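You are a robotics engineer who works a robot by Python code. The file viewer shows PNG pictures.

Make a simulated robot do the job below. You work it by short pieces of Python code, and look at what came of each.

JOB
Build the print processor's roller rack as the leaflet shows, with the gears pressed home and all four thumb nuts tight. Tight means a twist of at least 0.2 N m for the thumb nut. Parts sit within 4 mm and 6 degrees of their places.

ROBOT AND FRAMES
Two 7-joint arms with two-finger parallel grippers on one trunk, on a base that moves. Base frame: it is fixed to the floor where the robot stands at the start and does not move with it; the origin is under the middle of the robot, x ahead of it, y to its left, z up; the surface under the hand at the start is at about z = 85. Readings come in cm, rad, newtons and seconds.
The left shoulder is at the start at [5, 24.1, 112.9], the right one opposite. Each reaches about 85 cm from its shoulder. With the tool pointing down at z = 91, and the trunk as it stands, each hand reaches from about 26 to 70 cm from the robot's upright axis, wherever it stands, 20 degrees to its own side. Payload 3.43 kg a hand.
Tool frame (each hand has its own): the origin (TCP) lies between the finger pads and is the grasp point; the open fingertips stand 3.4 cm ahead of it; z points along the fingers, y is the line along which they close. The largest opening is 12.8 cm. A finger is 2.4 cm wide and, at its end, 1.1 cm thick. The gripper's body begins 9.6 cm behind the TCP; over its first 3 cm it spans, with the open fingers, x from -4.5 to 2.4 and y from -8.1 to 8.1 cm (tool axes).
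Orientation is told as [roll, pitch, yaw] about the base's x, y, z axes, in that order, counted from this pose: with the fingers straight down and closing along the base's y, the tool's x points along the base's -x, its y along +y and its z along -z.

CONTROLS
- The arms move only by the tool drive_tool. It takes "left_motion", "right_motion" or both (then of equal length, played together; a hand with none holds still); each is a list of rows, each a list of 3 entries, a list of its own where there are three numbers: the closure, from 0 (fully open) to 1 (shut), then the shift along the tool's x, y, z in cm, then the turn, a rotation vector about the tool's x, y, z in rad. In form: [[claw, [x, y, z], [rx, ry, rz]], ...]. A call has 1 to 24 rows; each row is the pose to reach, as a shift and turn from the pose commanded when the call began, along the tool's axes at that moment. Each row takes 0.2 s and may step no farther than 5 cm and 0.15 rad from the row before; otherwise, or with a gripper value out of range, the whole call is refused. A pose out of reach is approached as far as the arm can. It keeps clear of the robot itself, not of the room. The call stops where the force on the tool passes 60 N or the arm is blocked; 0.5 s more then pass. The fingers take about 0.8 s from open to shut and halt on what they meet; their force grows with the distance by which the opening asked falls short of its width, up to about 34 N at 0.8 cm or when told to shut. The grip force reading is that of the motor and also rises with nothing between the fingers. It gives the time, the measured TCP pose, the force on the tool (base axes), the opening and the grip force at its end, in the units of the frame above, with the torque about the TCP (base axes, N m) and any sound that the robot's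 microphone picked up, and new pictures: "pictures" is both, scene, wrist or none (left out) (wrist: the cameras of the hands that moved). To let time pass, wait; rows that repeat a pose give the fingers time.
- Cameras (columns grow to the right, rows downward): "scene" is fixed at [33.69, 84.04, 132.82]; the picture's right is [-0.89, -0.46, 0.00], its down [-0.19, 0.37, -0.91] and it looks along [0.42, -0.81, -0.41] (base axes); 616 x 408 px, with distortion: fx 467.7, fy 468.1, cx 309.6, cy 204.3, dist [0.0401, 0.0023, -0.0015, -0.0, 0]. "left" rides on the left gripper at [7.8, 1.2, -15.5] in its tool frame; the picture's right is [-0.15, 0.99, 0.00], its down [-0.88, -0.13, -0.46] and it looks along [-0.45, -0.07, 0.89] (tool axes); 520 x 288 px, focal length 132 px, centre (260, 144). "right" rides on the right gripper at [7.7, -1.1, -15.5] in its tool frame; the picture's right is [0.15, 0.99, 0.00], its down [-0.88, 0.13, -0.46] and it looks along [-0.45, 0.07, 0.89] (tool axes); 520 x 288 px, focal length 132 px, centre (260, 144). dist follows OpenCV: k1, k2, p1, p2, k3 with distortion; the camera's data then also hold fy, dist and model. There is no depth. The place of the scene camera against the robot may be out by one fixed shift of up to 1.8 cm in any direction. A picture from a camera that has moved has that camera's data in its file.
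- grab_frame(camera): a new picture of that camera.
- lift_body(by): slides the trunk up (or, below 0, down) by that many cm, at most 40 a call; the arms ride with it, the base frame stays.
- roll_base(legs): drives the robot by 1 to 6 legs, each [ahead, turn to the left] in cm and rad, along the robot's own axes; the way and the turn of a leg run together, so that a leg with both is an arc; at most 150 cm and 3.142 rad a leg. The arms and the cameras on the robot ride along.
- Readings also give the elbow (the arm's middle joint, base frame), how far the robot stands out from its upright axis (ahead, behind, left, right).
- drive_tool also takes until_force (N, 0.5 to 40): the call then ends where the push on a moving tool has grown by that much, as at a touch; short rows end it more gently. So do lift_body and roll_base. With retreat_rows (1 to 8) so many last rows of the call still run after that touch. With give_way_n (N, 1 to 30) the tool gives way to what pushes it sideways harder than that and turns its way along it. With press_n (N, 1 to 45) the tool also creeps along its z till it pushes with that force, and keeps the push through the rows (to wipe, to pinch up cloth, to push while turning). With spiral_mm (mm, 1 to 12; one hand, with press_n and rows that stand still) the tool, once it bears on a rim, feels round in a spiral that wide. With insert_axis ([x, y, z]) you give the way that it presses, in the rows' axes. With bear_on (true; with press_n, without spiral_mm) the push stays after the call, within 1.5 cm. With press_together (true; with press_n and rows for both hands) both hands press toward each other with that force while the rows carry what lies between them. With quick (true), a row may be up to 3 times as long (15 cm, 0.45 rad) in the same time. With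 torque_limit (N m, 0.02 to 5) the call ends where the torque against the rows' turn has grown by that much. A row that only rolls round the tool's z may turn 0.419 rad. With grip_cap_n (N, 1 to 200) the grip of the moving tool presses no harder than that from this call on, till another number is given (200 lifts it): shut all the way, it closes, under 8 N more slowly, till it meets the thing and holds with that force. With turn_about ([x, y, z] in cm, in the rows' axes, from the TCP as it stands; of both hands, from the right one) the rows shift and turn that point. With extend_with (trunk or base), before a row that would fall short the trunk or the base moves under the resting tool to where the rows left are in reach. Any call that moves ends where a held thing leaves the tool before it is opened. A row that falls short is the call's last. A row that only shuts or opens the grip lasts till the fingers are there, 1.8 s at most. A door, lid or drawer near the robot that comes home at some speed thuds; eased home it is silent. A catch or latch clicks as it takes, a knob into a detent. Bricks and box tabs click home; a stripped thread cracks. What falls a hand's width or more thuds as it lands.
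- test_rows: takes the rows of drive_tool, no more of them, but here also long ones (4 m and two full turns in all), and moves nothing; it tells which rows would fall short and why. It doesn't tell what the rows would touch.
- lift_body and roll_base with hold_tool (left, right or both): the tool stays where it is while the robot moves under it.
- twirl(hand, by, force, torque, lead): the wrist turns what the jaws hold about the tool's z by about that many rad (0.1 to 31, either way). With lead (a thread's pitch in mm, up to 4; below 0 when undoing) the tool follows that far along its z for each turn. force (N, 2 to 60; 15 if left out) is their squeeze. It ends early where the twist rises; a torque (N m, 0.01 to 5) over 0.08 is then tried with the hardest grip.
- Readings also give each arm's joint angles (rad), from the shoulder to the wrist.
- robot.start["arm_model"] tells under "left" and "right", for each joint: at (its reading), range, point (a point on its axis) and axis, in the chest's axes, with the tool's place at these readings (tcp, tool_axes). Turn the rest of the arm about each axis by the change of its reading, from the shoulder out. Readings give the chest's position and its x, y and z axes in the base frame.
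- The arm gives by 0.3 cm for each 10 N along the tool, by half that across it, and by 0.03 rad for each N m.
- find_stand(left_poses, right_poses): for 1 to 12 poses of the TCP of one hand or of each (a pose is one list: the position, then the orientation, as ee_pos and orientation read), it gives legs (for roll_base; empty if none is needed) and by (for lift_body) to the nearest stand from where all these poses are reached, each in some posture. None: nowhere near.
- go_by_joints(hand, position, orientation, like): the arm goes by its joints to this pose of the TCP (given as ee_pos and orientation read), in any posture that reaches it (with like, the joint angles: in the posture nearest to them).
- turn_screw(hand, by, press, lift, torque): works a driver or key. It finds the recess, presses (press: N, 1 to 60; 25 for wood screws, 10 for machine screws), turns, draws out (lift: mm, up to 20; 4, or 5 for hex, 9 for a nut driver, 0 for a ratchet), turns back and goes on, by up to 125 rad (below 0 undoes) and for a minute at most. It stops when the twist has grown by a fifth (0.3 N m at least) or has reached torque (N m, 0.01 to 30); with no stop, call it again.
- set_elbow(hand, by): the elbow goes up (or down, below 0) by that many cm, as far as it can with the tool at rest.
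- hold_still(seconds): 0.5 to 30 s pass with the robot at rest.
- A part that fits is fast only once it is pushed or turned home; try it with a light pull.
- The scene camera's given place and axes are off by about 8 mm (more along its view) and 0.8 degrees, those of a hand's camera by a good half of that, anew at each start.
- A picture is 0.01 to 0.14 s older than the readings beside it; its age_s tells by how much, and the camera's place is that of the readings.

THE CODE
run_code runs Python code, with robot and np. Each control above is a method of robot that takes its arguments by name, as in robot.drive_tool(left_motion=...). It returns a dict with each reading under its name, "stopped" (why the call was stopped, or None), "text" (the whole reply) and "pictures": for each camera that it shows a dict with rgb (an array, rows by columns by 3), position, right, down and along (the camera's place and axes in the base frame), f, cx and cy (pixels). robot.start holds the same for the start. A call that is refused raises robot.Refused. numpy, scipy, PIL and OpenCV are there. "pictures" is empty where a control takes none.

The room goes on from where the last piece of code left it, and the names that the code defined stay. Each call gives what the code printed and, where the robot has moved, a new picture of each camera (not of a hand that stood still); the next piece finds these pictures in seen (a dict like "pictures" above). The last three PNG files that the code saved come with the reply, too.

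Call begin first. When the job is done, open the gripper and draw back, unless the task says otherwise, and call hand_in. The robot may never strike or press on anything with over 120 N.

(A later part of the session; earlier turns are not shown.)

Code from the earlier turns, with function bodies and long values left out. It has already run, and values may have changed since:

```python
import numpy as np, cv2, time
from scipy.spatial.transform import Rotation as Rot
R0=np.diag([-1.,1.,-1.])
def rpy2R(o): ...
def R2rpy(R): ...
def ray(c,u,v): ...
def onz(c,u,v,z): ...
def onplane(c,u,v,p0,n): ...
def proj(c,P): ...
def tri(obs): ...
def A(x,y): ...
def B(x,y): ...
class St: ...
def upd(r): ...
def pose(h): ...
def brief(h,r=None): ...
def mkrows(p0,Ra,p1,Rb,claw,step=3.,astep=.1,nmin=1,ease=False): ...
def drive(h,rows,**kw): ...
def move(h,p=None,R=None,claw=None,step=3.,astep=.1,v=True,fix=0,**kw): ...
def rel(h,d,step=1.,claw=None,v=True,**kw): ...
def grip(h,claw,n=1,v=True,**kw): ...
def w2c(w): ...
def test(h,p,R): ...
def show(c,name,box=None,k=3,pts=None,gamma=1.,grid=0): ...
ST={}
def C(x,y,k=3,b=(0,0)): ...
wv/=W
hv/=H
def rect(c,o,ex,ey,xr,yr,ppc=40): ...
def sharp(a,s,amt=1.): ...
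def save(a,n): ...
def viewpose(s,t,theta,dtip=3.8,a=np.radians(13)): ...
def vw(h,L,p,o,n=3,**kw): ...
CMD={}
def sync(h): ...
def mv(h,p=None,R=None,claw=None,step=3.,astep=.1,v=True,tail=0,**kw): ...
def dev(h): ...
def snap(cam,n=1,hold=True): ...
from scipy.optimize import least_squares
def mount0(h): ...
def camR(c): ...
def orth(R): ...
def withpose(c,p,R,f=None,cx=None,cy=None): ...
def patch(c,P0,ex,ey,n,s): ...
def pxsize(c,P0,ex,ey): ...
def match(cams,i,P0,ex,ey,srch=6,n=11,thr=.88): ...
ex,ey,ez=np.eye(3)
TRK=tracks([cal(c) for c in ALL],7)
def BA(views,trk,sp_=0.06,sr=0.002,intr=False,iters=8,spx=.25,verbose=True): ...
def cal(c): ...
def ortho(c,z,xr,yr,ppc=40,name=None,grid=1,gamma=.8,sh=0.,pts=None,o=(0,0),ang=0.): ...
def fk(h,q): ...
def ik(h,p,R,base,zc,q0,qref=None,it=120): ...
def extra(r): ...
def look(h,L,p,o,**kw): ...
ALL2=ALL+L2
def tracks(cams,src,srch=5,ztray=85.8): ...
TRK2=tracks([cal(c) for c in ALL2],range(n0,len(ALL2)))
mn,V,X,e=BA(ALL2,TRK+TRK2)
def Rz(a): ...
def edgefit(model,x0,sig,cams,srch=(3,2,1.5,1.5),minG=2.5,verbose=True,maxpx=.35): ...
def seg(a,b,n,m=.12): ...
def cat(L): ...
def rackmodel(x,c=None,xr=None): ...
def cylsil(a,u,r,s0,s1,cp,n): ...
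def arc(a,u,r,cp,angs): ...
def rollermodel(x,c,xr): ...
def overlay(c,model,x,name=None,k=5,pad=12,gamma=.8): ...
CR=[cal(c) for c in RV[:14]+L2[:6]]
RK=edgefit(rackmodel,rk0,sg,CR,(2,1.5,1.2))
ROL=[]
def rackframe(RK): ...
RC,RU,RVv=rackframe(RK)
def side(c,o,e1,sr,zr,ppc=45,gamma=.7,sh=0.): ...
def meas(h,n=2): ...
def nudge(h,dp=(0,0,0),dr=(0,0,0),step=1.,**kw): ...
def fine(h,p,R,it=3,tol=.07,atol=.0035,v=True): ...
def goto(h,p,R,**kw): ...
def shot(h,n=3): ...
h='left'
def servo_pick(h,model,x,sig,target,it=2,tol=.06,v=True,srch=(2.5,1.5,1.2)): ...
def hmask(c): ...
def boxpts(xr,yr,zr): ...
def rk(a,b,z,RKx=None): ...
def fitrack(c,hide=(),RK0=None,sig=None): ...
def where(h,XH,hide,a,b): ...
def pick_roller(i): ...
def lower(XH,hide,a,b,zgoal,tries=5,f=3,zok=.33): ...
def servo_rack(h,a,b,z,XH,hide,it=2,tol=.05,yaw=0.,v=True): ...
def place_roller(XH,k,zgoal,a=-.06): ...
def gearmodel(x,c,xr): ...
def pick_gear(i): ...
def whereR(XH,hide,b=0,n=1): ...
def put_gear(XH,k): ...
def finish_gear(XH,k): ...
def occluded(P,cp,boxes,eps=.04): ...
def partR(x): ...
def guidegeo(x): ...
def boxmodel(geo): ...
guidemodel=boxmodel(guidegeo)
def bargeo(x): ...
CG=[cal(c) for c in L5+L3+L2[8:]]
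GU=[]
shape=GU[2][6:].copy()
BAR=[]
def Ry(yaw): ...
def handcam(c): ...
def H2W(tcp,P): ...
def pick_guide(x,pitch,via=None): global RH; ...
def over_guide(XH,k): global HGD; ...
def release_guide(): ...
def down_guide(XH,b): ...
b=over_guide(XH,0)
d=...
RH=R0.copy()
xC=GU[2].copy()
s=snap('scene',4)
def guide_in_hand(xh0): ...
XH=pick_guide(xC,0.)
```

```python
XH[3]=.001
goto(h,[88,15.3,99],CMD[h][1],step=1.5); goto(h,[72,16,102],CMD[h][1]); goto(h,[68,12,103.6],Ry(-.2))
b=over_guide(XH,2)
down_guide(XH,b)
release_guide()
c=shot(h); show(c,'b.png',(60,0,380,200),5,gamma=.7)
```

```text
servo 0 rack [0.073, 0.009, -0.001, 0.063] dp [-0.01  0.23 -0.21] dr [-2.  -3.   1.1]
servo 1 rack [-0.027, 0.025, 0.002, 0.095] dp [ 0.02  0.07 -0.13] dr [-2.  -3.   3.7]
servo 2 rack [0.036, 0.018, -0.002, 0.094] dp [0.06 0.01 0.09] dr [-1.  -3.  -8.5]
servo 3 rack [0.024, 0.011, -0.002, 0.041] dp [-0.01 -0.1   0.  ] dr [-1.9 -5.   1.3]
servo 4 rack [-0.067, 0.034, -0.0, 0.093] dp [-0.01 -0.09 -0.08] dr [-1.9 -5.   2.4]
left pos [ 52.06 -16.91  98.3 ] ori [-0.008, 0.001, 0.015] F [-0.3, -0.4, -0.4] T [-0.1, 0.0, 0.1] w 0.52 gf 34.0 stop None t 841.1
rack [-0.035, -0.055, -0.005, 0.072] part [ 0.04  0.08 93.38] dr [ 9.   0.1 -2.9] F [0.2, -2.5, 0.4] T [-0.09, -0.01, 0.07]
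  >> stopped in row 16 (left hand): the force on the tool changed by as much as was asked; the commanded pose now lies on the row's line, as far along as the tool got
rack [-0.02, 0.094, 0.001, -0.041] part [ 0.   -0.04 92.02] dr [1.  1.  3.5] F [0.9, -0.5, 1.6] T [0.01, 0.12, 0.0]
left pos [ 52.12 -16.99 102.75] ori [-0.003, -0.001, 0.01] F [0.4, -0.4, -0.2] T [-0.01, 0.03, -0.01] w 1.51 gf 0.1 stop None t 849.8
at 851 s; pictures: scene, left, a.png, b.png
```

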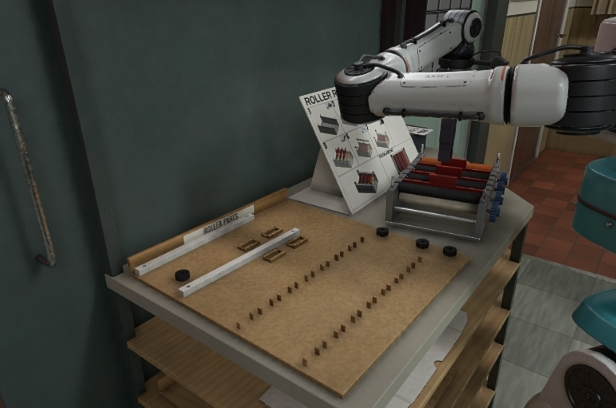

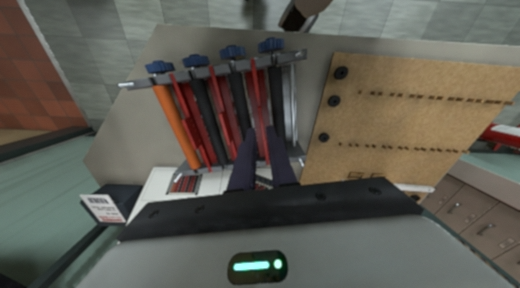

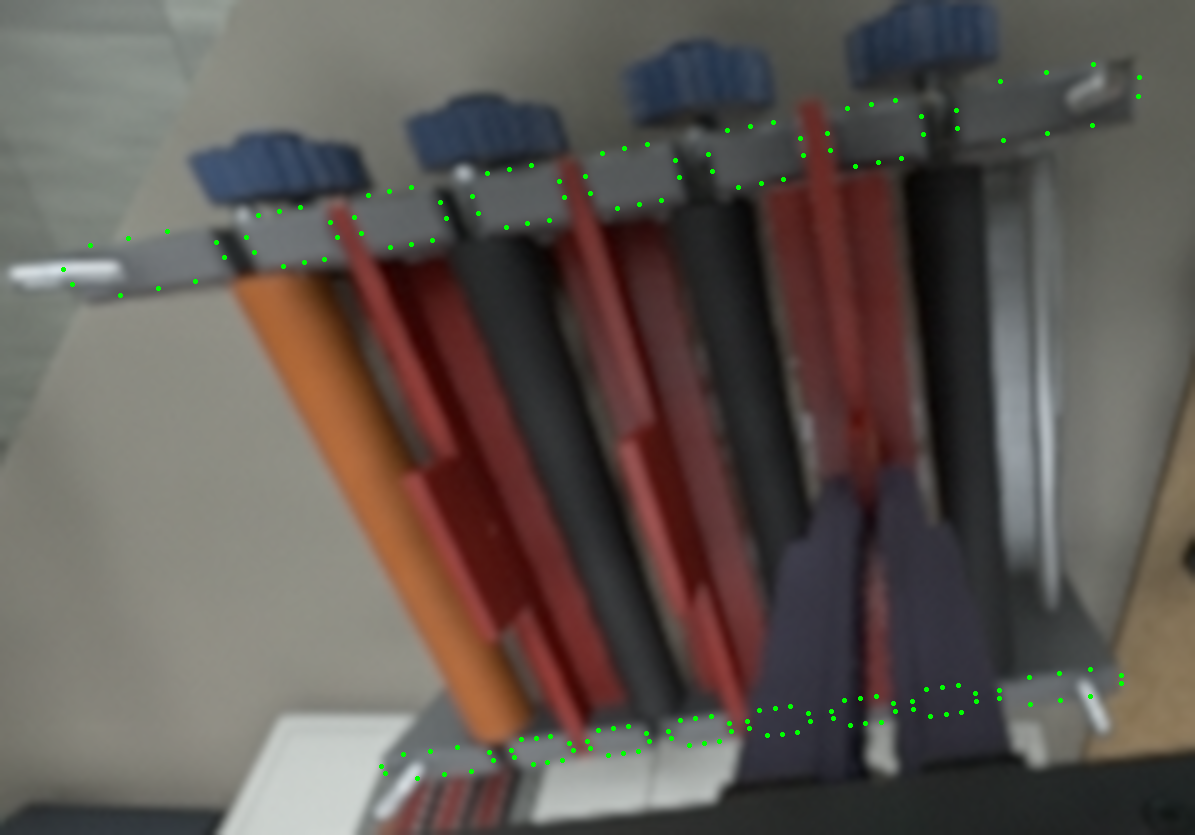

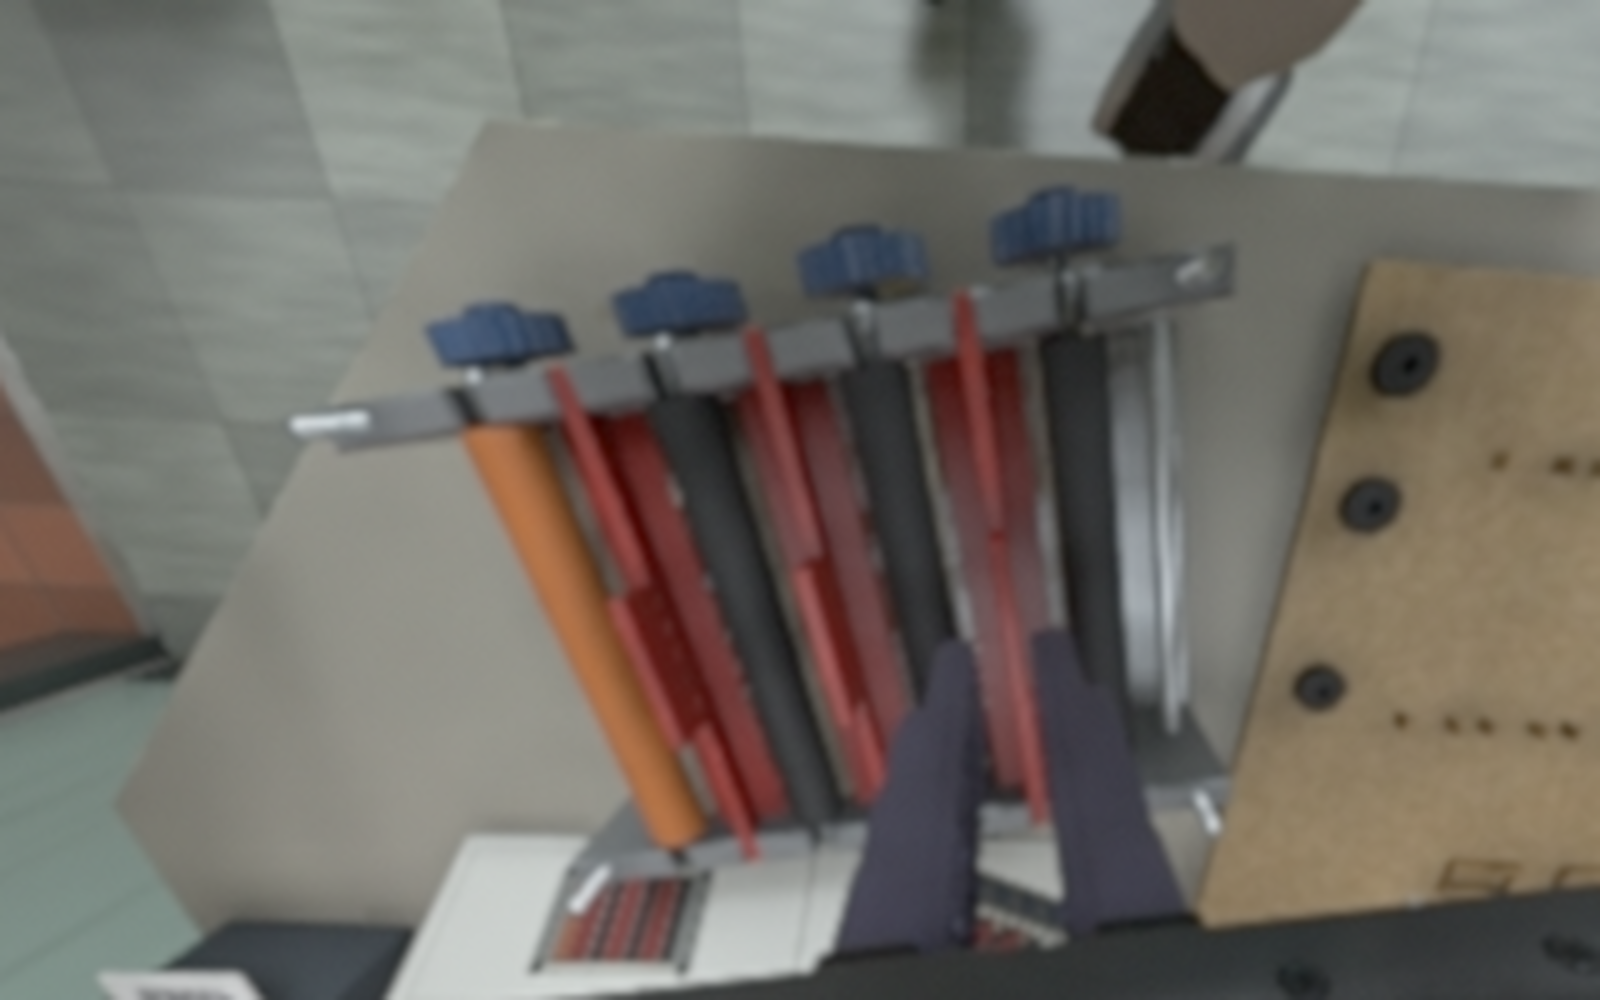

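```python
L6=[]
goto(h,rk(0,6,103),Ry(0),claw=0.)
for p,o in [([55,-16,102],[0,0,0]),([55,-24,102],[0,0,0]),([55,-31,102],[0,0,0]),([52,-28,102],[0,0,-1.57]),([50,-24,102],[0,0,-3.0]),([50,-18,102],[0,0,-1.57])]:
    look('left',L6,p,o)
def relcam(c,hide=()):
    """camera re-posed so that the rack lies exactly at RK"""
    RKa,cc=fitrack(c,hide); R=Rz(RK[2]-RKa[2]); o=np.array([RKa[0],RKa[1],RKa[3]]); o0=np.array([RK[0],RK[1],RK[3]])
    return withpose(cc,o0+R@(cc['position']-o),R@camR(cc)),RKa
C6=[]
for c in L6:
    cc,RKa=relcam(c); cc['hide']=[]; C6.append(cc); print(np.round((RKa-RK)[:4],3))
def inrack(x): d=x[:3]-RC; return np.round([d@RU,d@RVv,x[2]],2)
for k in(2,0,-2):
    x0=np.array([*rk(0,k*RK[6],92.02),RK[2],0,0,*shape]); x0[7]=.26
    x=edgefit(guidemodel,x0,[.2,.2,.2,.01,.01,.08]+[1e-6]*8,C6,(2,1.5,1.2),verbose=False); print('guide',k,inrack(x)-[0,k*RK[6],0],np.round(np.degrees(x[3:6]-x0[3:6]),1))
for k in(3,1,-1,-3):
    x0=np.array([*rk(0,k*RK[6],92.85),RK[2],0,*ROL[0][5:]])
    x=edgefit(rollermodel,x0,[.2,.2,.2,.01,.01,.02]+[1e-6]*4,C6,(2,1.5,1.2),verbose=False); print('upper',k,inrack(x)-[0,k*RK[6],0],np.round(np.degrees(x[3:5]-x0[3:5]),1))
def studmodel(x,c,xr):
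    a=np.array([x[0],x[1],RK[3]]); return cat(cylsil(a,ez,x[2],.5,x[3]-.2,c['position'],6))
STUD={}
for sa in(-1,1):
    for sb in(-1,1):
        p=rk(sa*9.48,sb*13.5,0); x=edgefit(studmodel,[p[0],p[1],.28,2.7],[.15,.15,.1,1e-6],C6+CR,(1.5,1.2),verbose=False); STUD[sa,sb]=x; print('stud',sa,sb,inrack(np.r_[x[:2],0]),x[2])
ims=[]
for sa in(-1,1):
    row=[]
    for sb in(1,-1):
        for c in (C6[1],C6[4]):
            p=rk(sa*9.48,sb*13.5,RK[3]); uv=proj(c,np.array([p,p+ez*2.75])); m=uv.mean(0).astype(int); u0=int(np.clip(m[0]-20,0,480)); v0=int(np.clip(m[1]-20,0,248))
            row.append(np.array(show(c,None,(u0,v0,u0+40,v0+40),10,uv,.7)))
    ims.append(np.hstack(row))
save(np.vstack(ims),'a.png')
ortho(C6[4],93.0,(36,66),(-41,-6),40,'b.png',2)
```

```text
0 [55, -16, 102] [0, 0, 0] [-0.06  0.1   0.01] [ 8.01 -4.98  4.02] None [1.417, 0.82, -1.201, 1.941, 1.562, -1.857, 1.878] 120.06
1 [55, -24, 102] [0, 0, 0] [0.05 0.09 0.16] [ 9.   -2.99  3.01] None [1.457, 0.572, -1.237, 1.658, 1.494, -1.859, 1.838] 120.06
2 [55, -31, 102] [0, 0, 0] [-0.05  0.19 -0.05] [10.01 -3.98  4.02] None [1.492, 0.354, -1.267, 1.36, 1.435, -1.834, 1.756] 120.06
3 [52, -28, 102] [0, 0, -1.57] [0.   0.04 0.07] [ 2.01 -4.    3.  ] None [1.473, 0.428, -1.26, 1.569, 1.477, -1.843, 0.323] 120.06
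4 [50, -24, 102] [0, 0, -3.0] [-0.06 -0.02  0.05] [ 4.13 -7.48  7.01] None [1.452, 0.527, -1.244, 1.78, 1.518, -1.859, -0.99] 120.06
5 [50, -18, 102] [0, 0, -1.57] [ 0.04 -0.1   0.1 ] [ 4.01 -5.99  1.99] None [1.389, 0.691, -1.168, 1.995, 1.555, -1.895, 0.482] 120.06
[-0.02  0.17  0.    0.16]
[ 0.02  0.05 -0.    0.03]
[-0.03  0.04  0.   -0.12]
[ 0.07  0.09 -0.   -0.03]
[-0.03 -0.07  0.   -0.04]
[ 0.13 -0.02 -0.   -0.01]
guide 2 [ 0.09  0.01 92.12] [ 0.   0.1 -0.8]
guide 0 [ 0.03 -0.03 92.17] [ 0.2  0.2 -0.3]
guide -2 [ 0.06 -0.04 92.09] [ 0.   0.  -0.1]
upper 3 [ 0.19  0.05 92.95] [ 0.2 -0.1]
upper 1 [-0.02  0.06 92.93] [-0.  -0.4]
upper -1 [-0.06  0.   92.86] [ 0.2 -0.3]
upper -3 [-0.08  0.03 92.83] [0.1 0.1]
stud -1 -1 [ -9.55 -13.45   0.  ] 0.1795955964697898
stud -1 1 [-9.58 13.47  0.  ] 0.23668345794433157
stud 1 -1 [  9.47 -13.5    0.  ] 0.23187320053522625
stud 1 1 [ 9.49 13.59  0.  ] 0.2147946131105247
at 869 s; pictures: scene, left, a.png, b.png
```

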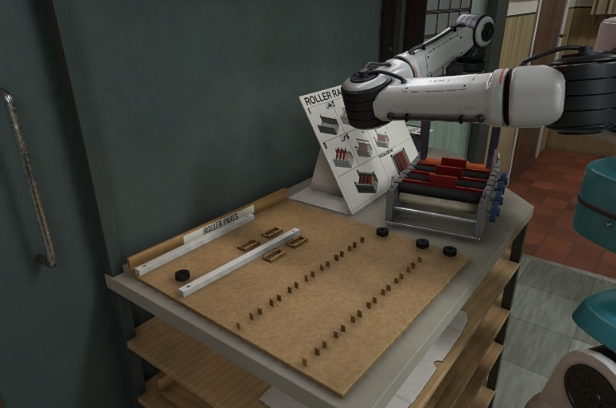

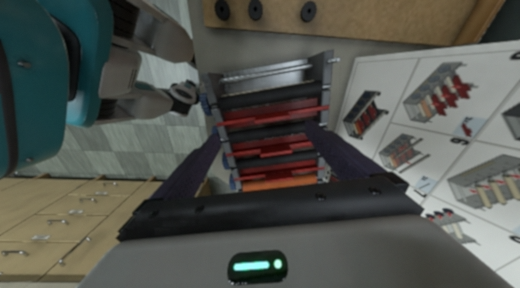

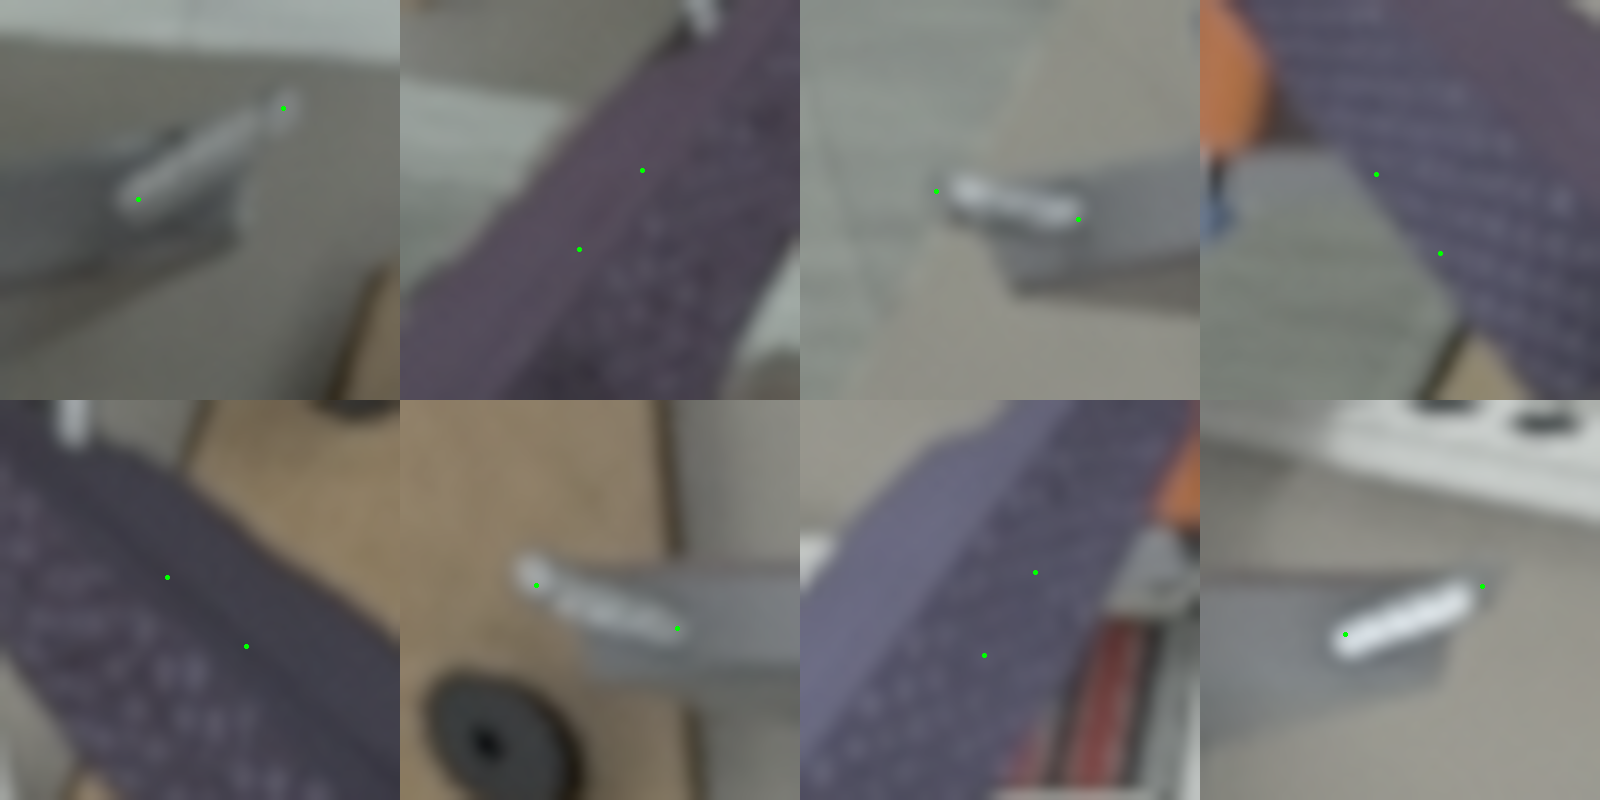

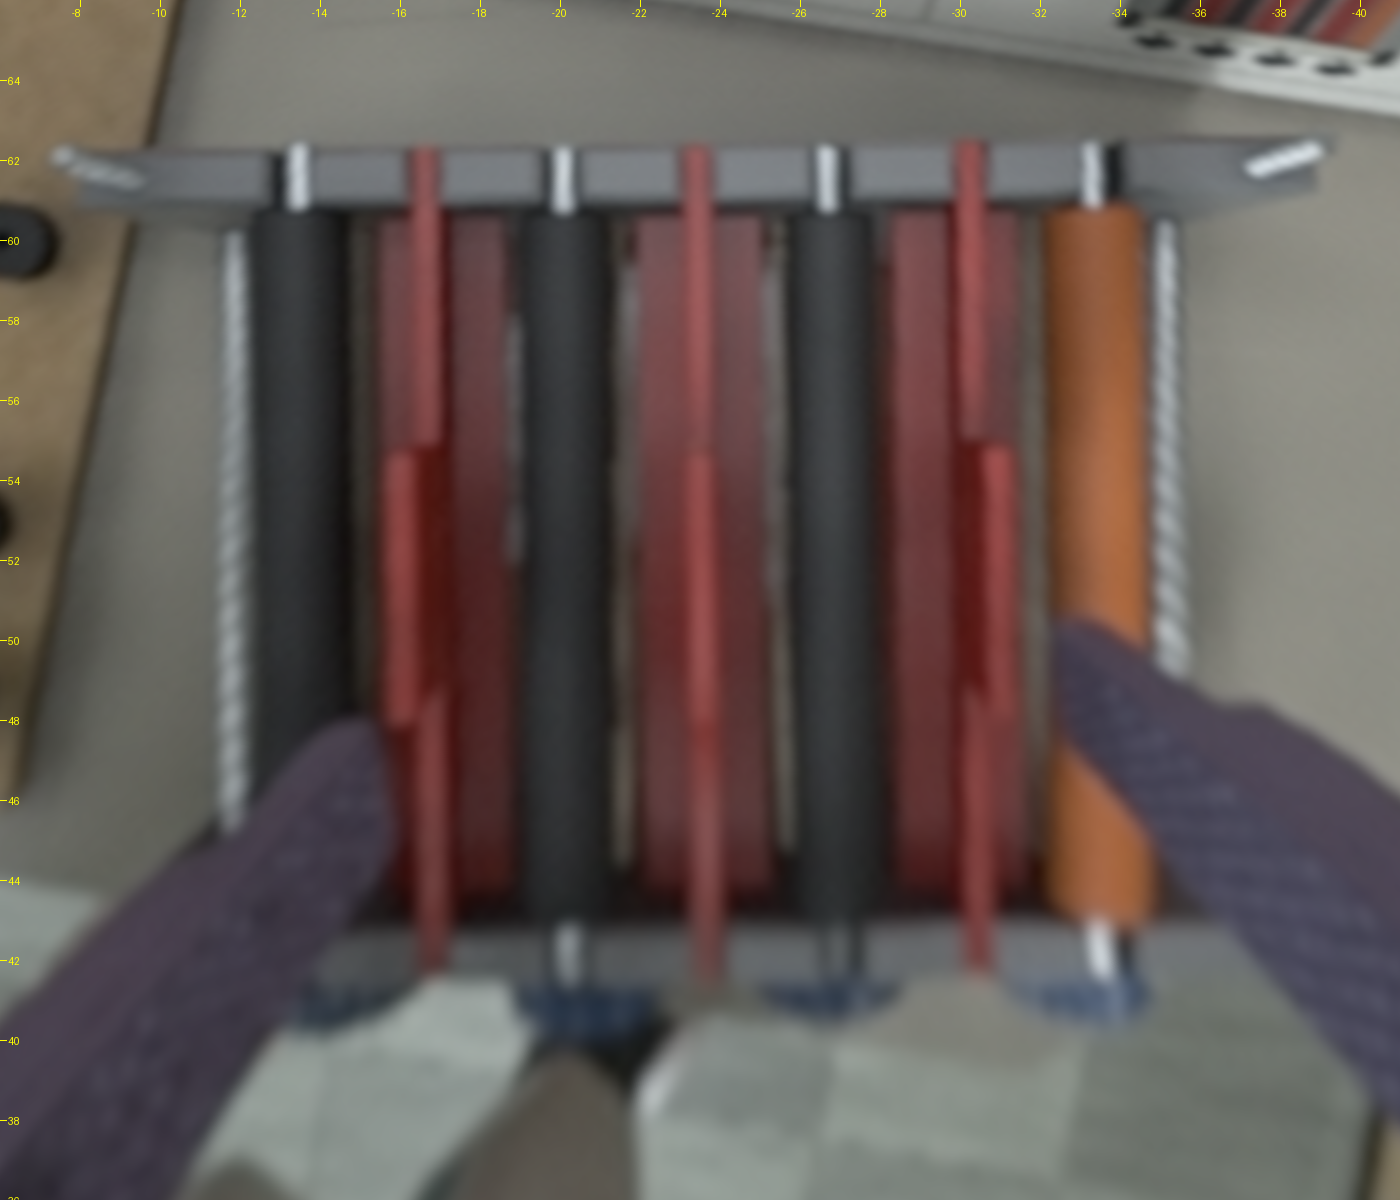

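```python
def rebase(h,L):
    """take the mean orientation error of the last views into the tracked command"""
    CMD[h]=(CMD[h][0],Rot.from_rotvec(L).as_matrix()@CMD[h][1])
rebase(h,np.array([6,-5,4])*1e-3)
def circ(c0,r,n=8):
    a=np.arange(n)*2*np.pi/n; return np.array(c0)+r*np.stack([np.cos(a),np.sin(a),0*a],1),np.stack([-np.sin(a),np.cos(a),0*a],1)
def bargeo(x):
    L,w,hh,sh,rh=x[6:11]; S=[]
    for s in(-1,1):
        S.append(seg([-L,s*w,hh],[L,s*w,hh],20,.03)); S.append(seg([-L,s*w,0],[L,s*w,0],20,.03))
        S.append(seg([s*L,-w,hh],[s*L,w,hh],3,.25)); S.append(seg([s*L,-w,0],[s*L,w,0],3,.25)); S.append(circ([s*sh,0,hh],rh))
    return cat(S),[([-L,-w,0],[L,w,hh])]
barmodel=boxmodel(bargeo)
for i in(0,1):
    x0=np.r_[BAR[i][:9],13.5,.32]; x0[2]=85.97
    BAR[i]=edgefit(barmodel,x0,[.2,.2,.02,.01,1e-6,1e-6,.2,.1,.1,.2,.1],CG,(1.5,1.2,1.2))
bshape=np.array([15.05,.75,1.02,13.5,.31])
SGB=[.25,.25,1e-6,.01]+[1e-6]*7
def pick_bar(x,off=1.0):
    x=x.copy(); x[6:]=bshape
    if x[3]>0: x[3]-=np.pi
    tgt=lambda q,dz:(np.array([q[0],q[1],89.58+dz])-off*np.array([np.cos(q[3]),np.sin(q[3]),0]),Ry(q[3]))
    goto(h,tgt(x,9)[0],Ry(x[3]),claw=w2c(2.6))
    goto(h,tgt(x,2.2)[0],Ry(x[3]),step=1.2,until_force=6)
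    c,xx,dp=servo_pick(h,barmodel,x,SGB,lambda q:tgt(q,2.2),it=2,tol=.08)
    overlay(cal(c),barmodel,xx,'a.png',5,pad=30); assert np.abs(dp).max()<.3
    r=nudge(h,(0,0,-2.2+dp[2]*.7),step=.3,until_force=4,v=True)
    if r['stopped']: nudge(h,(0,0,.15))
    r=grip(h,1.,n=2,grip_cap_n=200); assert 1.2<ST[h+'_gripper_width']<1.7
    nudge(h,(0,0,3),step=.6,v=True)
    c=shot(h); hc=handcam(c); xh0=np.array([off,0,-3.6,0,0,0,*bshape])
    XH=edgefit(barmodel,xh0,[.3,.04,.08,.01,.005,.01]+[1e-6]*5,[hc],(3,2,1.5,1.2)); overlay(hc,barmodel,XH,'b.png',7,pad=25)
    return XH
goto(h,[62,2,103],Ry(-1.7))
XH=pick_bar(BAR[0])
```

```text
n 996 med 0.21 x [80.703, 19.695, 86.035, 1.338, 0.0, 0.0, 15.111, 0.761, 0.956, 13.571, 0.258]
n 542 med 0.18 x [93.101, 17.802, 85.962, 1.381, 0.0, 0.0, 15.085, 0.748, 1.071, 13.551, 0.272]
servo 0 fit-x [-0.027, 0.046, 0.0, -0.002] dp [0.   0.09 0.05] dr [-1.7  1.4  2.3]
servo 1 fit-x [0.056, 0.002, 0.0, -0.001] dp [ 0.05  0.04 -0.02] dr [-1.7  1.4  2.3]
left pos [80.94 20.63 89.61] ori [0.003, 0.001, -1.807] F [0.0, 0.4, 0.1] T [-0.01, 0.0, 0.01] w 2.64 gf 0.1 stop None t 881.2
left pos [80.94 20.63 89.61] ori [0.001, 0.001, -1.807] F [0.2, 0.8, -0.1] T [0.0, 0.04, -0.03] w 1.28 gf 34.0 stop None t 882.1
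left pos [80.85 20.75 92.52] ori [0.003, 0.002, -1.807] F [-0.6, -1.0, -0.6] T [-0.01, -0.01, 0.03] w 1.28 gf 33.7 stop None t 883.5
n 37 med 0.12 x [0.962, -0.011, -3.681, 0.004, 0.004, -0.006, 15.05, 0.75, 1.02, 13.5, 0.31]
at 884 s; pictures: scene, left, a.png, b.png
```

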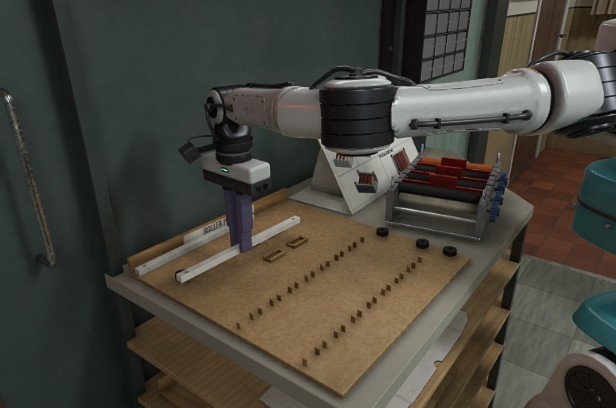

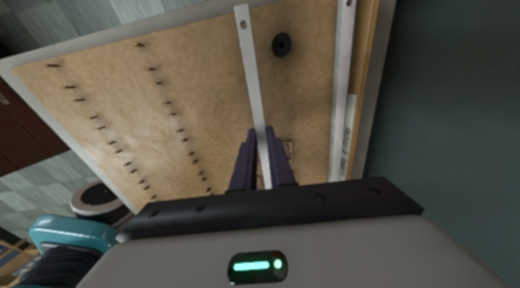

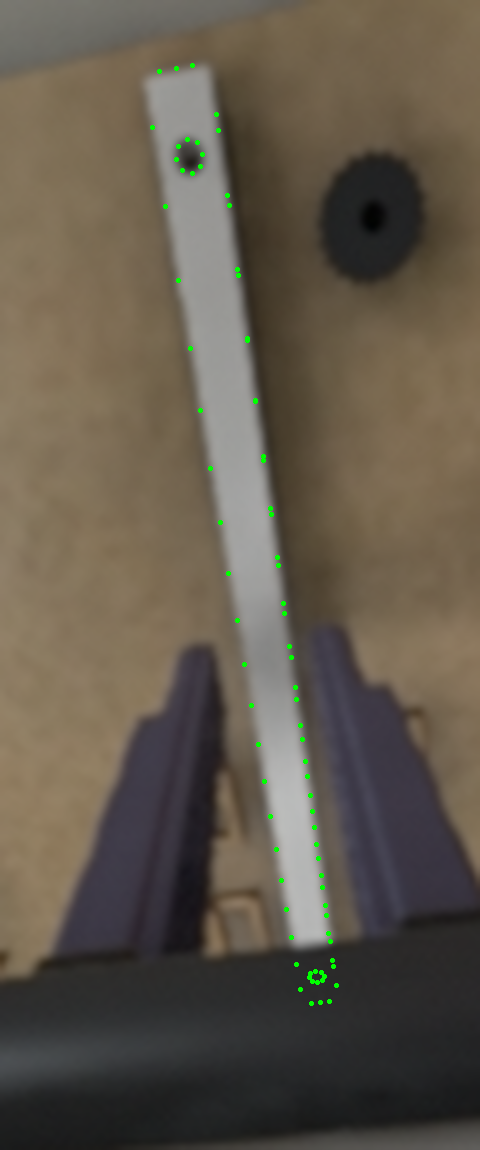

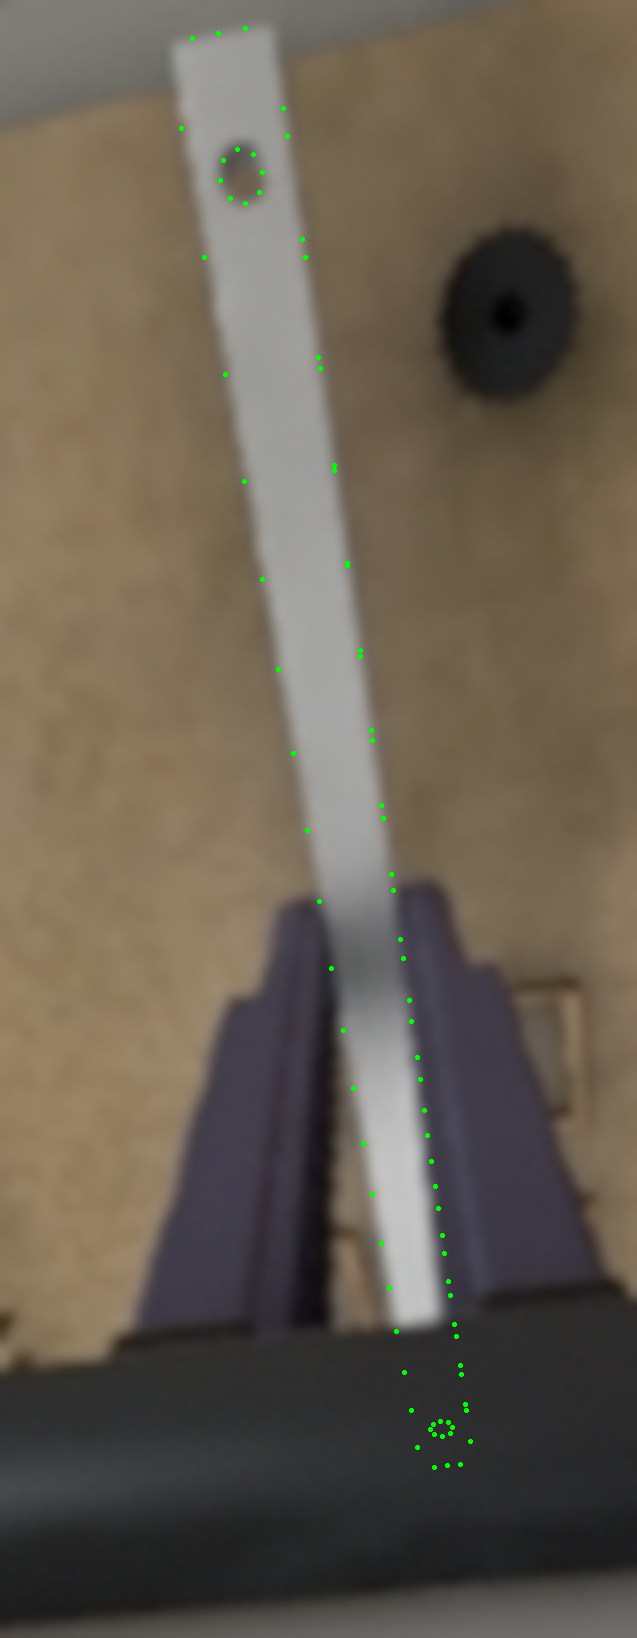

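```python
XH[[1,3,4,5]]=[0,.001,0,0]; XH[0]-=.0
YB=-np.pi/2
def over_bar(XH,sa):
    global HB
    HB=[XH[:3]+boxpts((-15.3,15.3),(-.95,.95),(0,1.1))]
    R=Ry(RK[2]+YB-XH[3]); T=lambda a,z: rk(a,0,z)-(R@RH.T)@XH[:3]
    goto(h,[*CMD[h][0][:2],103],CMD[h][1],step=2)
    goto(h,[58,0,103],R)
    goto(h,T(5,99.3),R,step=2.5); goto(h,T(sa*9.48,99.3),R,step=2)
    goto(h,T(sa*9.48,97.2),R,step=.7)
    c,cc,RKa,dp=servo_rack(h,sa*9.49,0,96.95,XH,HB,5,tol=.04,yaw=YB)
    overlay(cc,rackmodel,RKa,'a.png',5); show(c,'b.png',(200,0,300,70),12,gamma=.8)
over_bar(XH,1)
```

```text
servo 0 rack [0.073, -0.012, 0.004, -0.057] dp [ 0.17 -0.1  -0.34] dr [-3.   3.   5.7]
servo 1 rack [0.308, -0.074, 0.002, 0.016] dp [ 0.12 -0.01  0.06] dr [-3.   3.   4.2]
servo 2 rack [0.103, -0.006, 0.001, 0.001] dp [-0.05  0.03 -0.04] dr [ 1.  -3.  -1.3]
servo 3 rack [0.097, -0.01, 0.001, -0.004] dp [-0.06  0.02 -0.03] dr [ 1.  -3.  -1.3]
servo 4 rack [0.1, -0.016, 0.0, 0.003] dp [-0.05  0.01 -0.03] dr [ 1.  -3.  -1.8]
servo 5 rack [0.135, 0.053, 0.002, -0.062] dp [0.07 0.09 0.03] dr [ 1.  -3.  -0.4]
at 901 s; pictures: scene, left, a.png, b.png
```

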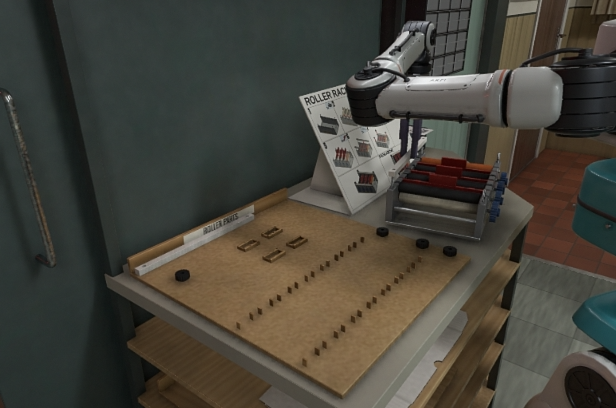

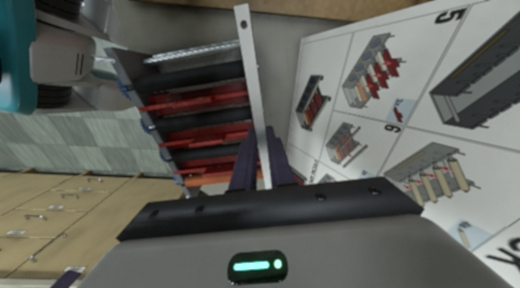

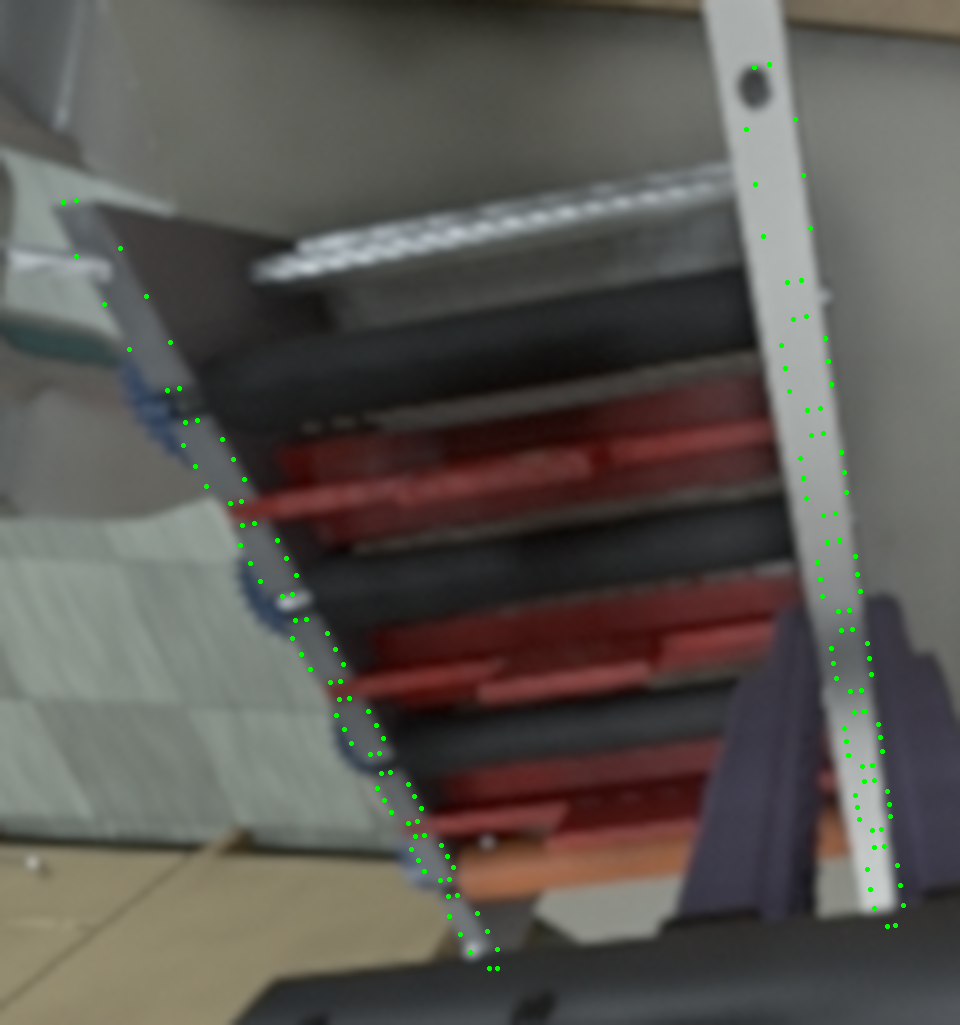

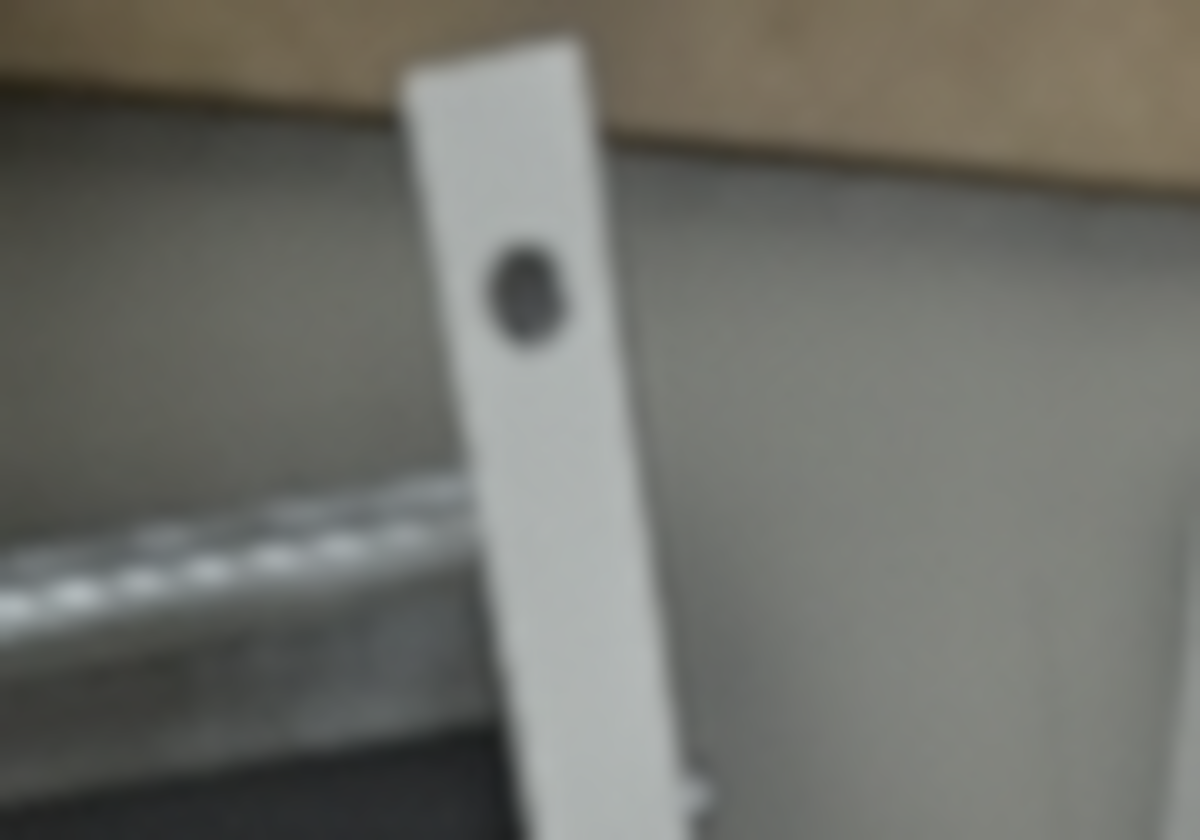

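```python
lib9=r'''
def localize(c,srch=5,v=False,hide=(),nmax=260):
    cc=cal(dict(c,tcp_ba=c['tcp'])); cc['hide']=[H2W(c['tcp'],P) for P in hide]+OCC
    m=cv2.erode(hmask(cc),np.ones((13,13),np.uint8)); cc2=dict(cc,cam='scene')
    uv=proj(cc,MAPX); dep=(MAPX-cc['position'])@cc['along']
    ok=(dep>5)&(uv[:,0]>8)&(uv[:,0]<511)&(uv[:,1]>8)&(uv[:,1]<279); ok[ok]=m[uv[ok,1].astype(int),uv[ok,0].astype(int)]>0
    idx=np.where(ok)[0]; np.random.RandomState(0).shuffle(idx); Xs=[];U=[];K=[]
    for k in idx[:nmax]:
        kind,obs=MAPT[k]; e1,e2=(wv,hv) if kind=='L' else (ex,ey); P=MAPX[k]
        a,b=pxsize(cc,P,e1,e2)
        if b>2.8*a: continue
        sc=[abs(np.log(pxsize(MAPC[o[0]],P,e1,e2)[1]/b))+abs(np.log(pxsize(MAPC[o[0]],P,e1,e2)[0]/a)) for o in obs[:10]]
        o=obs[int(np.argmin(sc))]; ref=MAPC[o[0]]; n=np.cross(e1,e2); P0=onplane(ref,o[1],o[2],P,n)
        s=.6*np.sqrt(a*b); T=patch(ref,P0,e1,e2,10,s); I=patch(cc,P,e1,e2,10+srch,s) if False else None
        g=(np.arange(2*(10+srch)+1)-(10+srch))*s; Xg,Yg=np.meshgrid(g,g); q=proj(cc,P+Xg[...,None]*e1+Yg[...,None]*e2).astype(np.float32)
        if T is None or q.min()<0 or q[...,0].max()>519 or q[...,1].max()>287: continue
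        I=cv2.remap(c['gray'],q[...,0],q[...,1],cv2.INTER_CUBIC)
        r=cv2.matchTemplate(I,T,cv2.TM_CCOEFF_NORMED); y,x=np.unravel_index(r.argmax(),r.shape)
        if r[y,x]<.88 or min(x,y)==0 or max(x,y)==2*srch: continue
        w=r[y-1:y+2,x-1:x+2]; Hh=np.array([[w[1,2]-2*w[1,1]+w[1,0],(w[2,2]+w[0,0]-w[0,2]-w[2,0])/4],[0,w[2,1]-2*w[1,1]+w[0,1]]]); Hh[1,0]=Hh[0,1]
        if np.linalg.eigvalsh(Hh)[1]>-0.008: continue
        dd=-np.linalg.solve(Hh,[(w[1,2]-w[1,0])/2,(w[2,1]-w[0,1])/2])
        if np.abs(dd).max()>1: continue
        Xs.append(P); U.append(proj(cc,P+(x-srch+dd[0])*s*e1+(y-srch+dd[1])*s*e2)); K.append(kind)
    Xs=np.array(Xs); U=np.array(U); p,R=c['tcp']
    def cam(z): return cal(dict(c,tcp_ba=(p+z[:3],Rot.from_rotvec(z[3:]).as_matrix()@R)))
    if len(Xs)<5: c['tcp_ba']=c['tcp']; print('few features',len(Xs)); return np.zeros(6)
    f=lambda z:np.r_[((proj(cam(z),Xs)-U)/.3).ravel(),z[:3]/.09,z[3:]/.0025]
    o=least_squares(f,np.zeros(6),loss='soft_l1',x_scale=[.1]*3+[.002]*3); z=o.x
    c['tcp_ba']=(p+z[:3],Rot.from_rotvec(z[3:]).as_matrix()@R)
    if v: print('loc n',{k:K.count(k) for k in set(K)},'med',round(np.median(np.linalg.norm(proj(cam(z),Xs)-U,axis=1)),2),np.round(z[:3],2),np.round(z[3:]*1e3,1),'sd',np.round(np.sqrt(np.diag(np.linalg.inv(o.jac.T@o.jac)))[:3],3))
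    return z
'''
open('lib9.py','w').write(lib9); exec(lib9)
TT=TRK+TRK2; MAPC=[cal(c) for c in ALL2]
pi_=np.array([k for k,t in enumerate(TT) for o in t[1]]); keep=[]; j=0; MAPT=[]; MAPX=[]
for k,t in enumerate(TT):
    ek=e[j:j+len(t[1])]; j+=len(t[1]); obs=[o for o,q in zip(t[1],ek) if q<.35]
    if len(obs)<4 or np.median(ek)>.25: continue
    if t[2]=='L' or (t[2]=='F' and abs(X[k][2])<1.5) or (t[2]=='T' and X[k][2]<86.25):
        MAPT.append((t[2],obs)); MAPX.append(X[k])
MAPX=np.array(MAPX); print(len(MAPX),{k:sum(t[0]==k for t in MAPT) for k in 'LFT'})
OCC=[np.array([rk(*p) for p in boxpts((-12.8,10.4),(-15.2,15.2),(85.7,95))])]
t0=time.time()
for c in L6: localize(c,v=True)
print(time.time()-t0)
RK2=edgefit(rackmodel,RK,[.3,.3,.01,.2]+[1e-6]*6,[cal(c) for c in L6],(2,1.5,1.2)); print(np.round(RK2-RK,3)[:4])
c=shot(h); localize(c,v=True,hide=HB)
def barerr(tcp,XH,sa):
    out=[]
    for s in(-1,1):
        Hh=H2W(tcp,XH[:3]+Rz(XH[3])@np.array([s*13.52,0,0])); d=Hh-rk(sa*9.49,-s*13.52,0); out.append(np.array([d@RU,d@RVv,d[2]]))
    return out
print('left,right hole - stud',barerr(c['tcp_ba'],XH,1),'by reading',barerr(c['tcp'],XH,1))
```

```text
691 {'L': 602, 'F': 67, 'T': 22}
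loc n {'F': 3, 'L': 14, 'T': 3} med 0.08 [ 0.   -0.15 -0.06] [ 0.7  0.1 -1.7] sd [0.04 0.03 0.04]
loc n {'F': 8, 'L': 23} med 0.13 [-0.09 -0.08  0.06] [-0.1 -0.1  0. ] sd [0.08 0.03 0.08]
loc n {'F': 13, 'L': 16} med 0.09 [ 0.   -0.08  0.04] [-1.5  0.2 -2.2] sd [0.06 0.03 0.06]
loc n {'L': 240} med 0.18 [-0.09 -0.16  0.  ] [0.3 1.2 0.7] sd [0.01 0.04 0.03]
loc n {'F': 7, 'L': 4, 'T': 2} med 0.28 [ 0.15 -0.09 -0.17] [ 1.2  2.5 -1.2] sd [0.04 0.06 0.07]
loc n {'L': 240, 'T': 2} med 0.14 [-0.09  0.02  0.01] [-1.1  2.1 -0.5] sd [0.02 0.04 0.03]
1.760169267654419
n 571 med 0.28 x [52.031, -23.566, 0.014, 93.734, 18.957, 1.307, 3.294, 0.907, 0.724, 15.007]
[-0.02 -0.04 -0.   -0.01]
loc n {'L': 246} med 0.2 [-0.02 -0.02  0.07] [-2.   1.4 -0. ] sd [0.01 0.02 0.01]
left,right hole - stud [array([ 0.01, -0.05, 96.89]), array([ 0.07, -0.05, 96.98])] by reading [array([ 0.04, -0.02, 96.85]), array([ 0.09, -0.02, 96.87])]
at 902 s; pictures: scene
```

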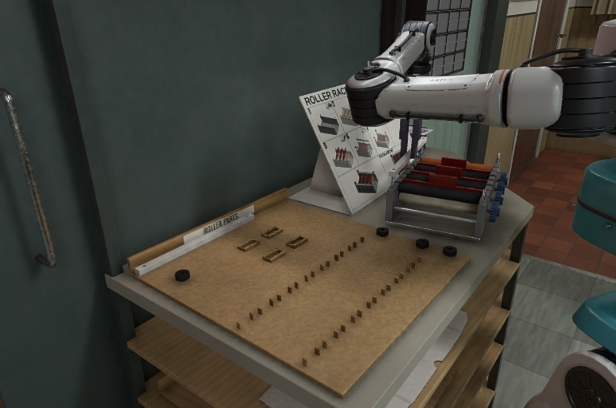

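```python
RK=(RK+RK2)/2; RC,RU,RVv=rackframe(RK)
def barwhere(XH,sa):
    c=shot(h); localize(c,hide=HB); l,r_=barerr(c['tcp_ba'],XH,sa); meas(h,3)
    print('L',np.round(l,2),'R',np.round(r_,2),'F',np.round(ST['Fm'],1),'T',np.round(ST['Tm'],3)); return c,l,r_
c,l,r_=barwhere(XH,1)
r=nudge(h,(-.04,.02,-1.0),step=.06,until_force=3,v=True)
c,l,r_=barwhere(XH,1); show(c,'b.png',(200,0,300,70),10,gamma=.8)
s=snap('scene',6); show(s,'a.png',(370,120,470,220),11,gamma=.7)
```

```text
L [ 0.02 -0.03 96.9 ] R [ 0.08 -0.03 96.97] F [-0.2 -0.1 -0.9] T [ 0.01  0.01 -0.02]
left pos [ 61.52 -22.48  99.46] ori [-0.003, -0.001, -1.556] F [0.8, 1.5, -0.5] T [0.03, -0.03, -0.04] w 1.28 gf 33.9 stop None t 908.5
L [-0.02 -0.06 95.85] R [ 0.04 -0.06 95.9 ] F [ 0.   0.4 -1.4] T [ 0.   -0.   -0.02]
at 911 s; pictures: scene, left, b.png, a.png
```

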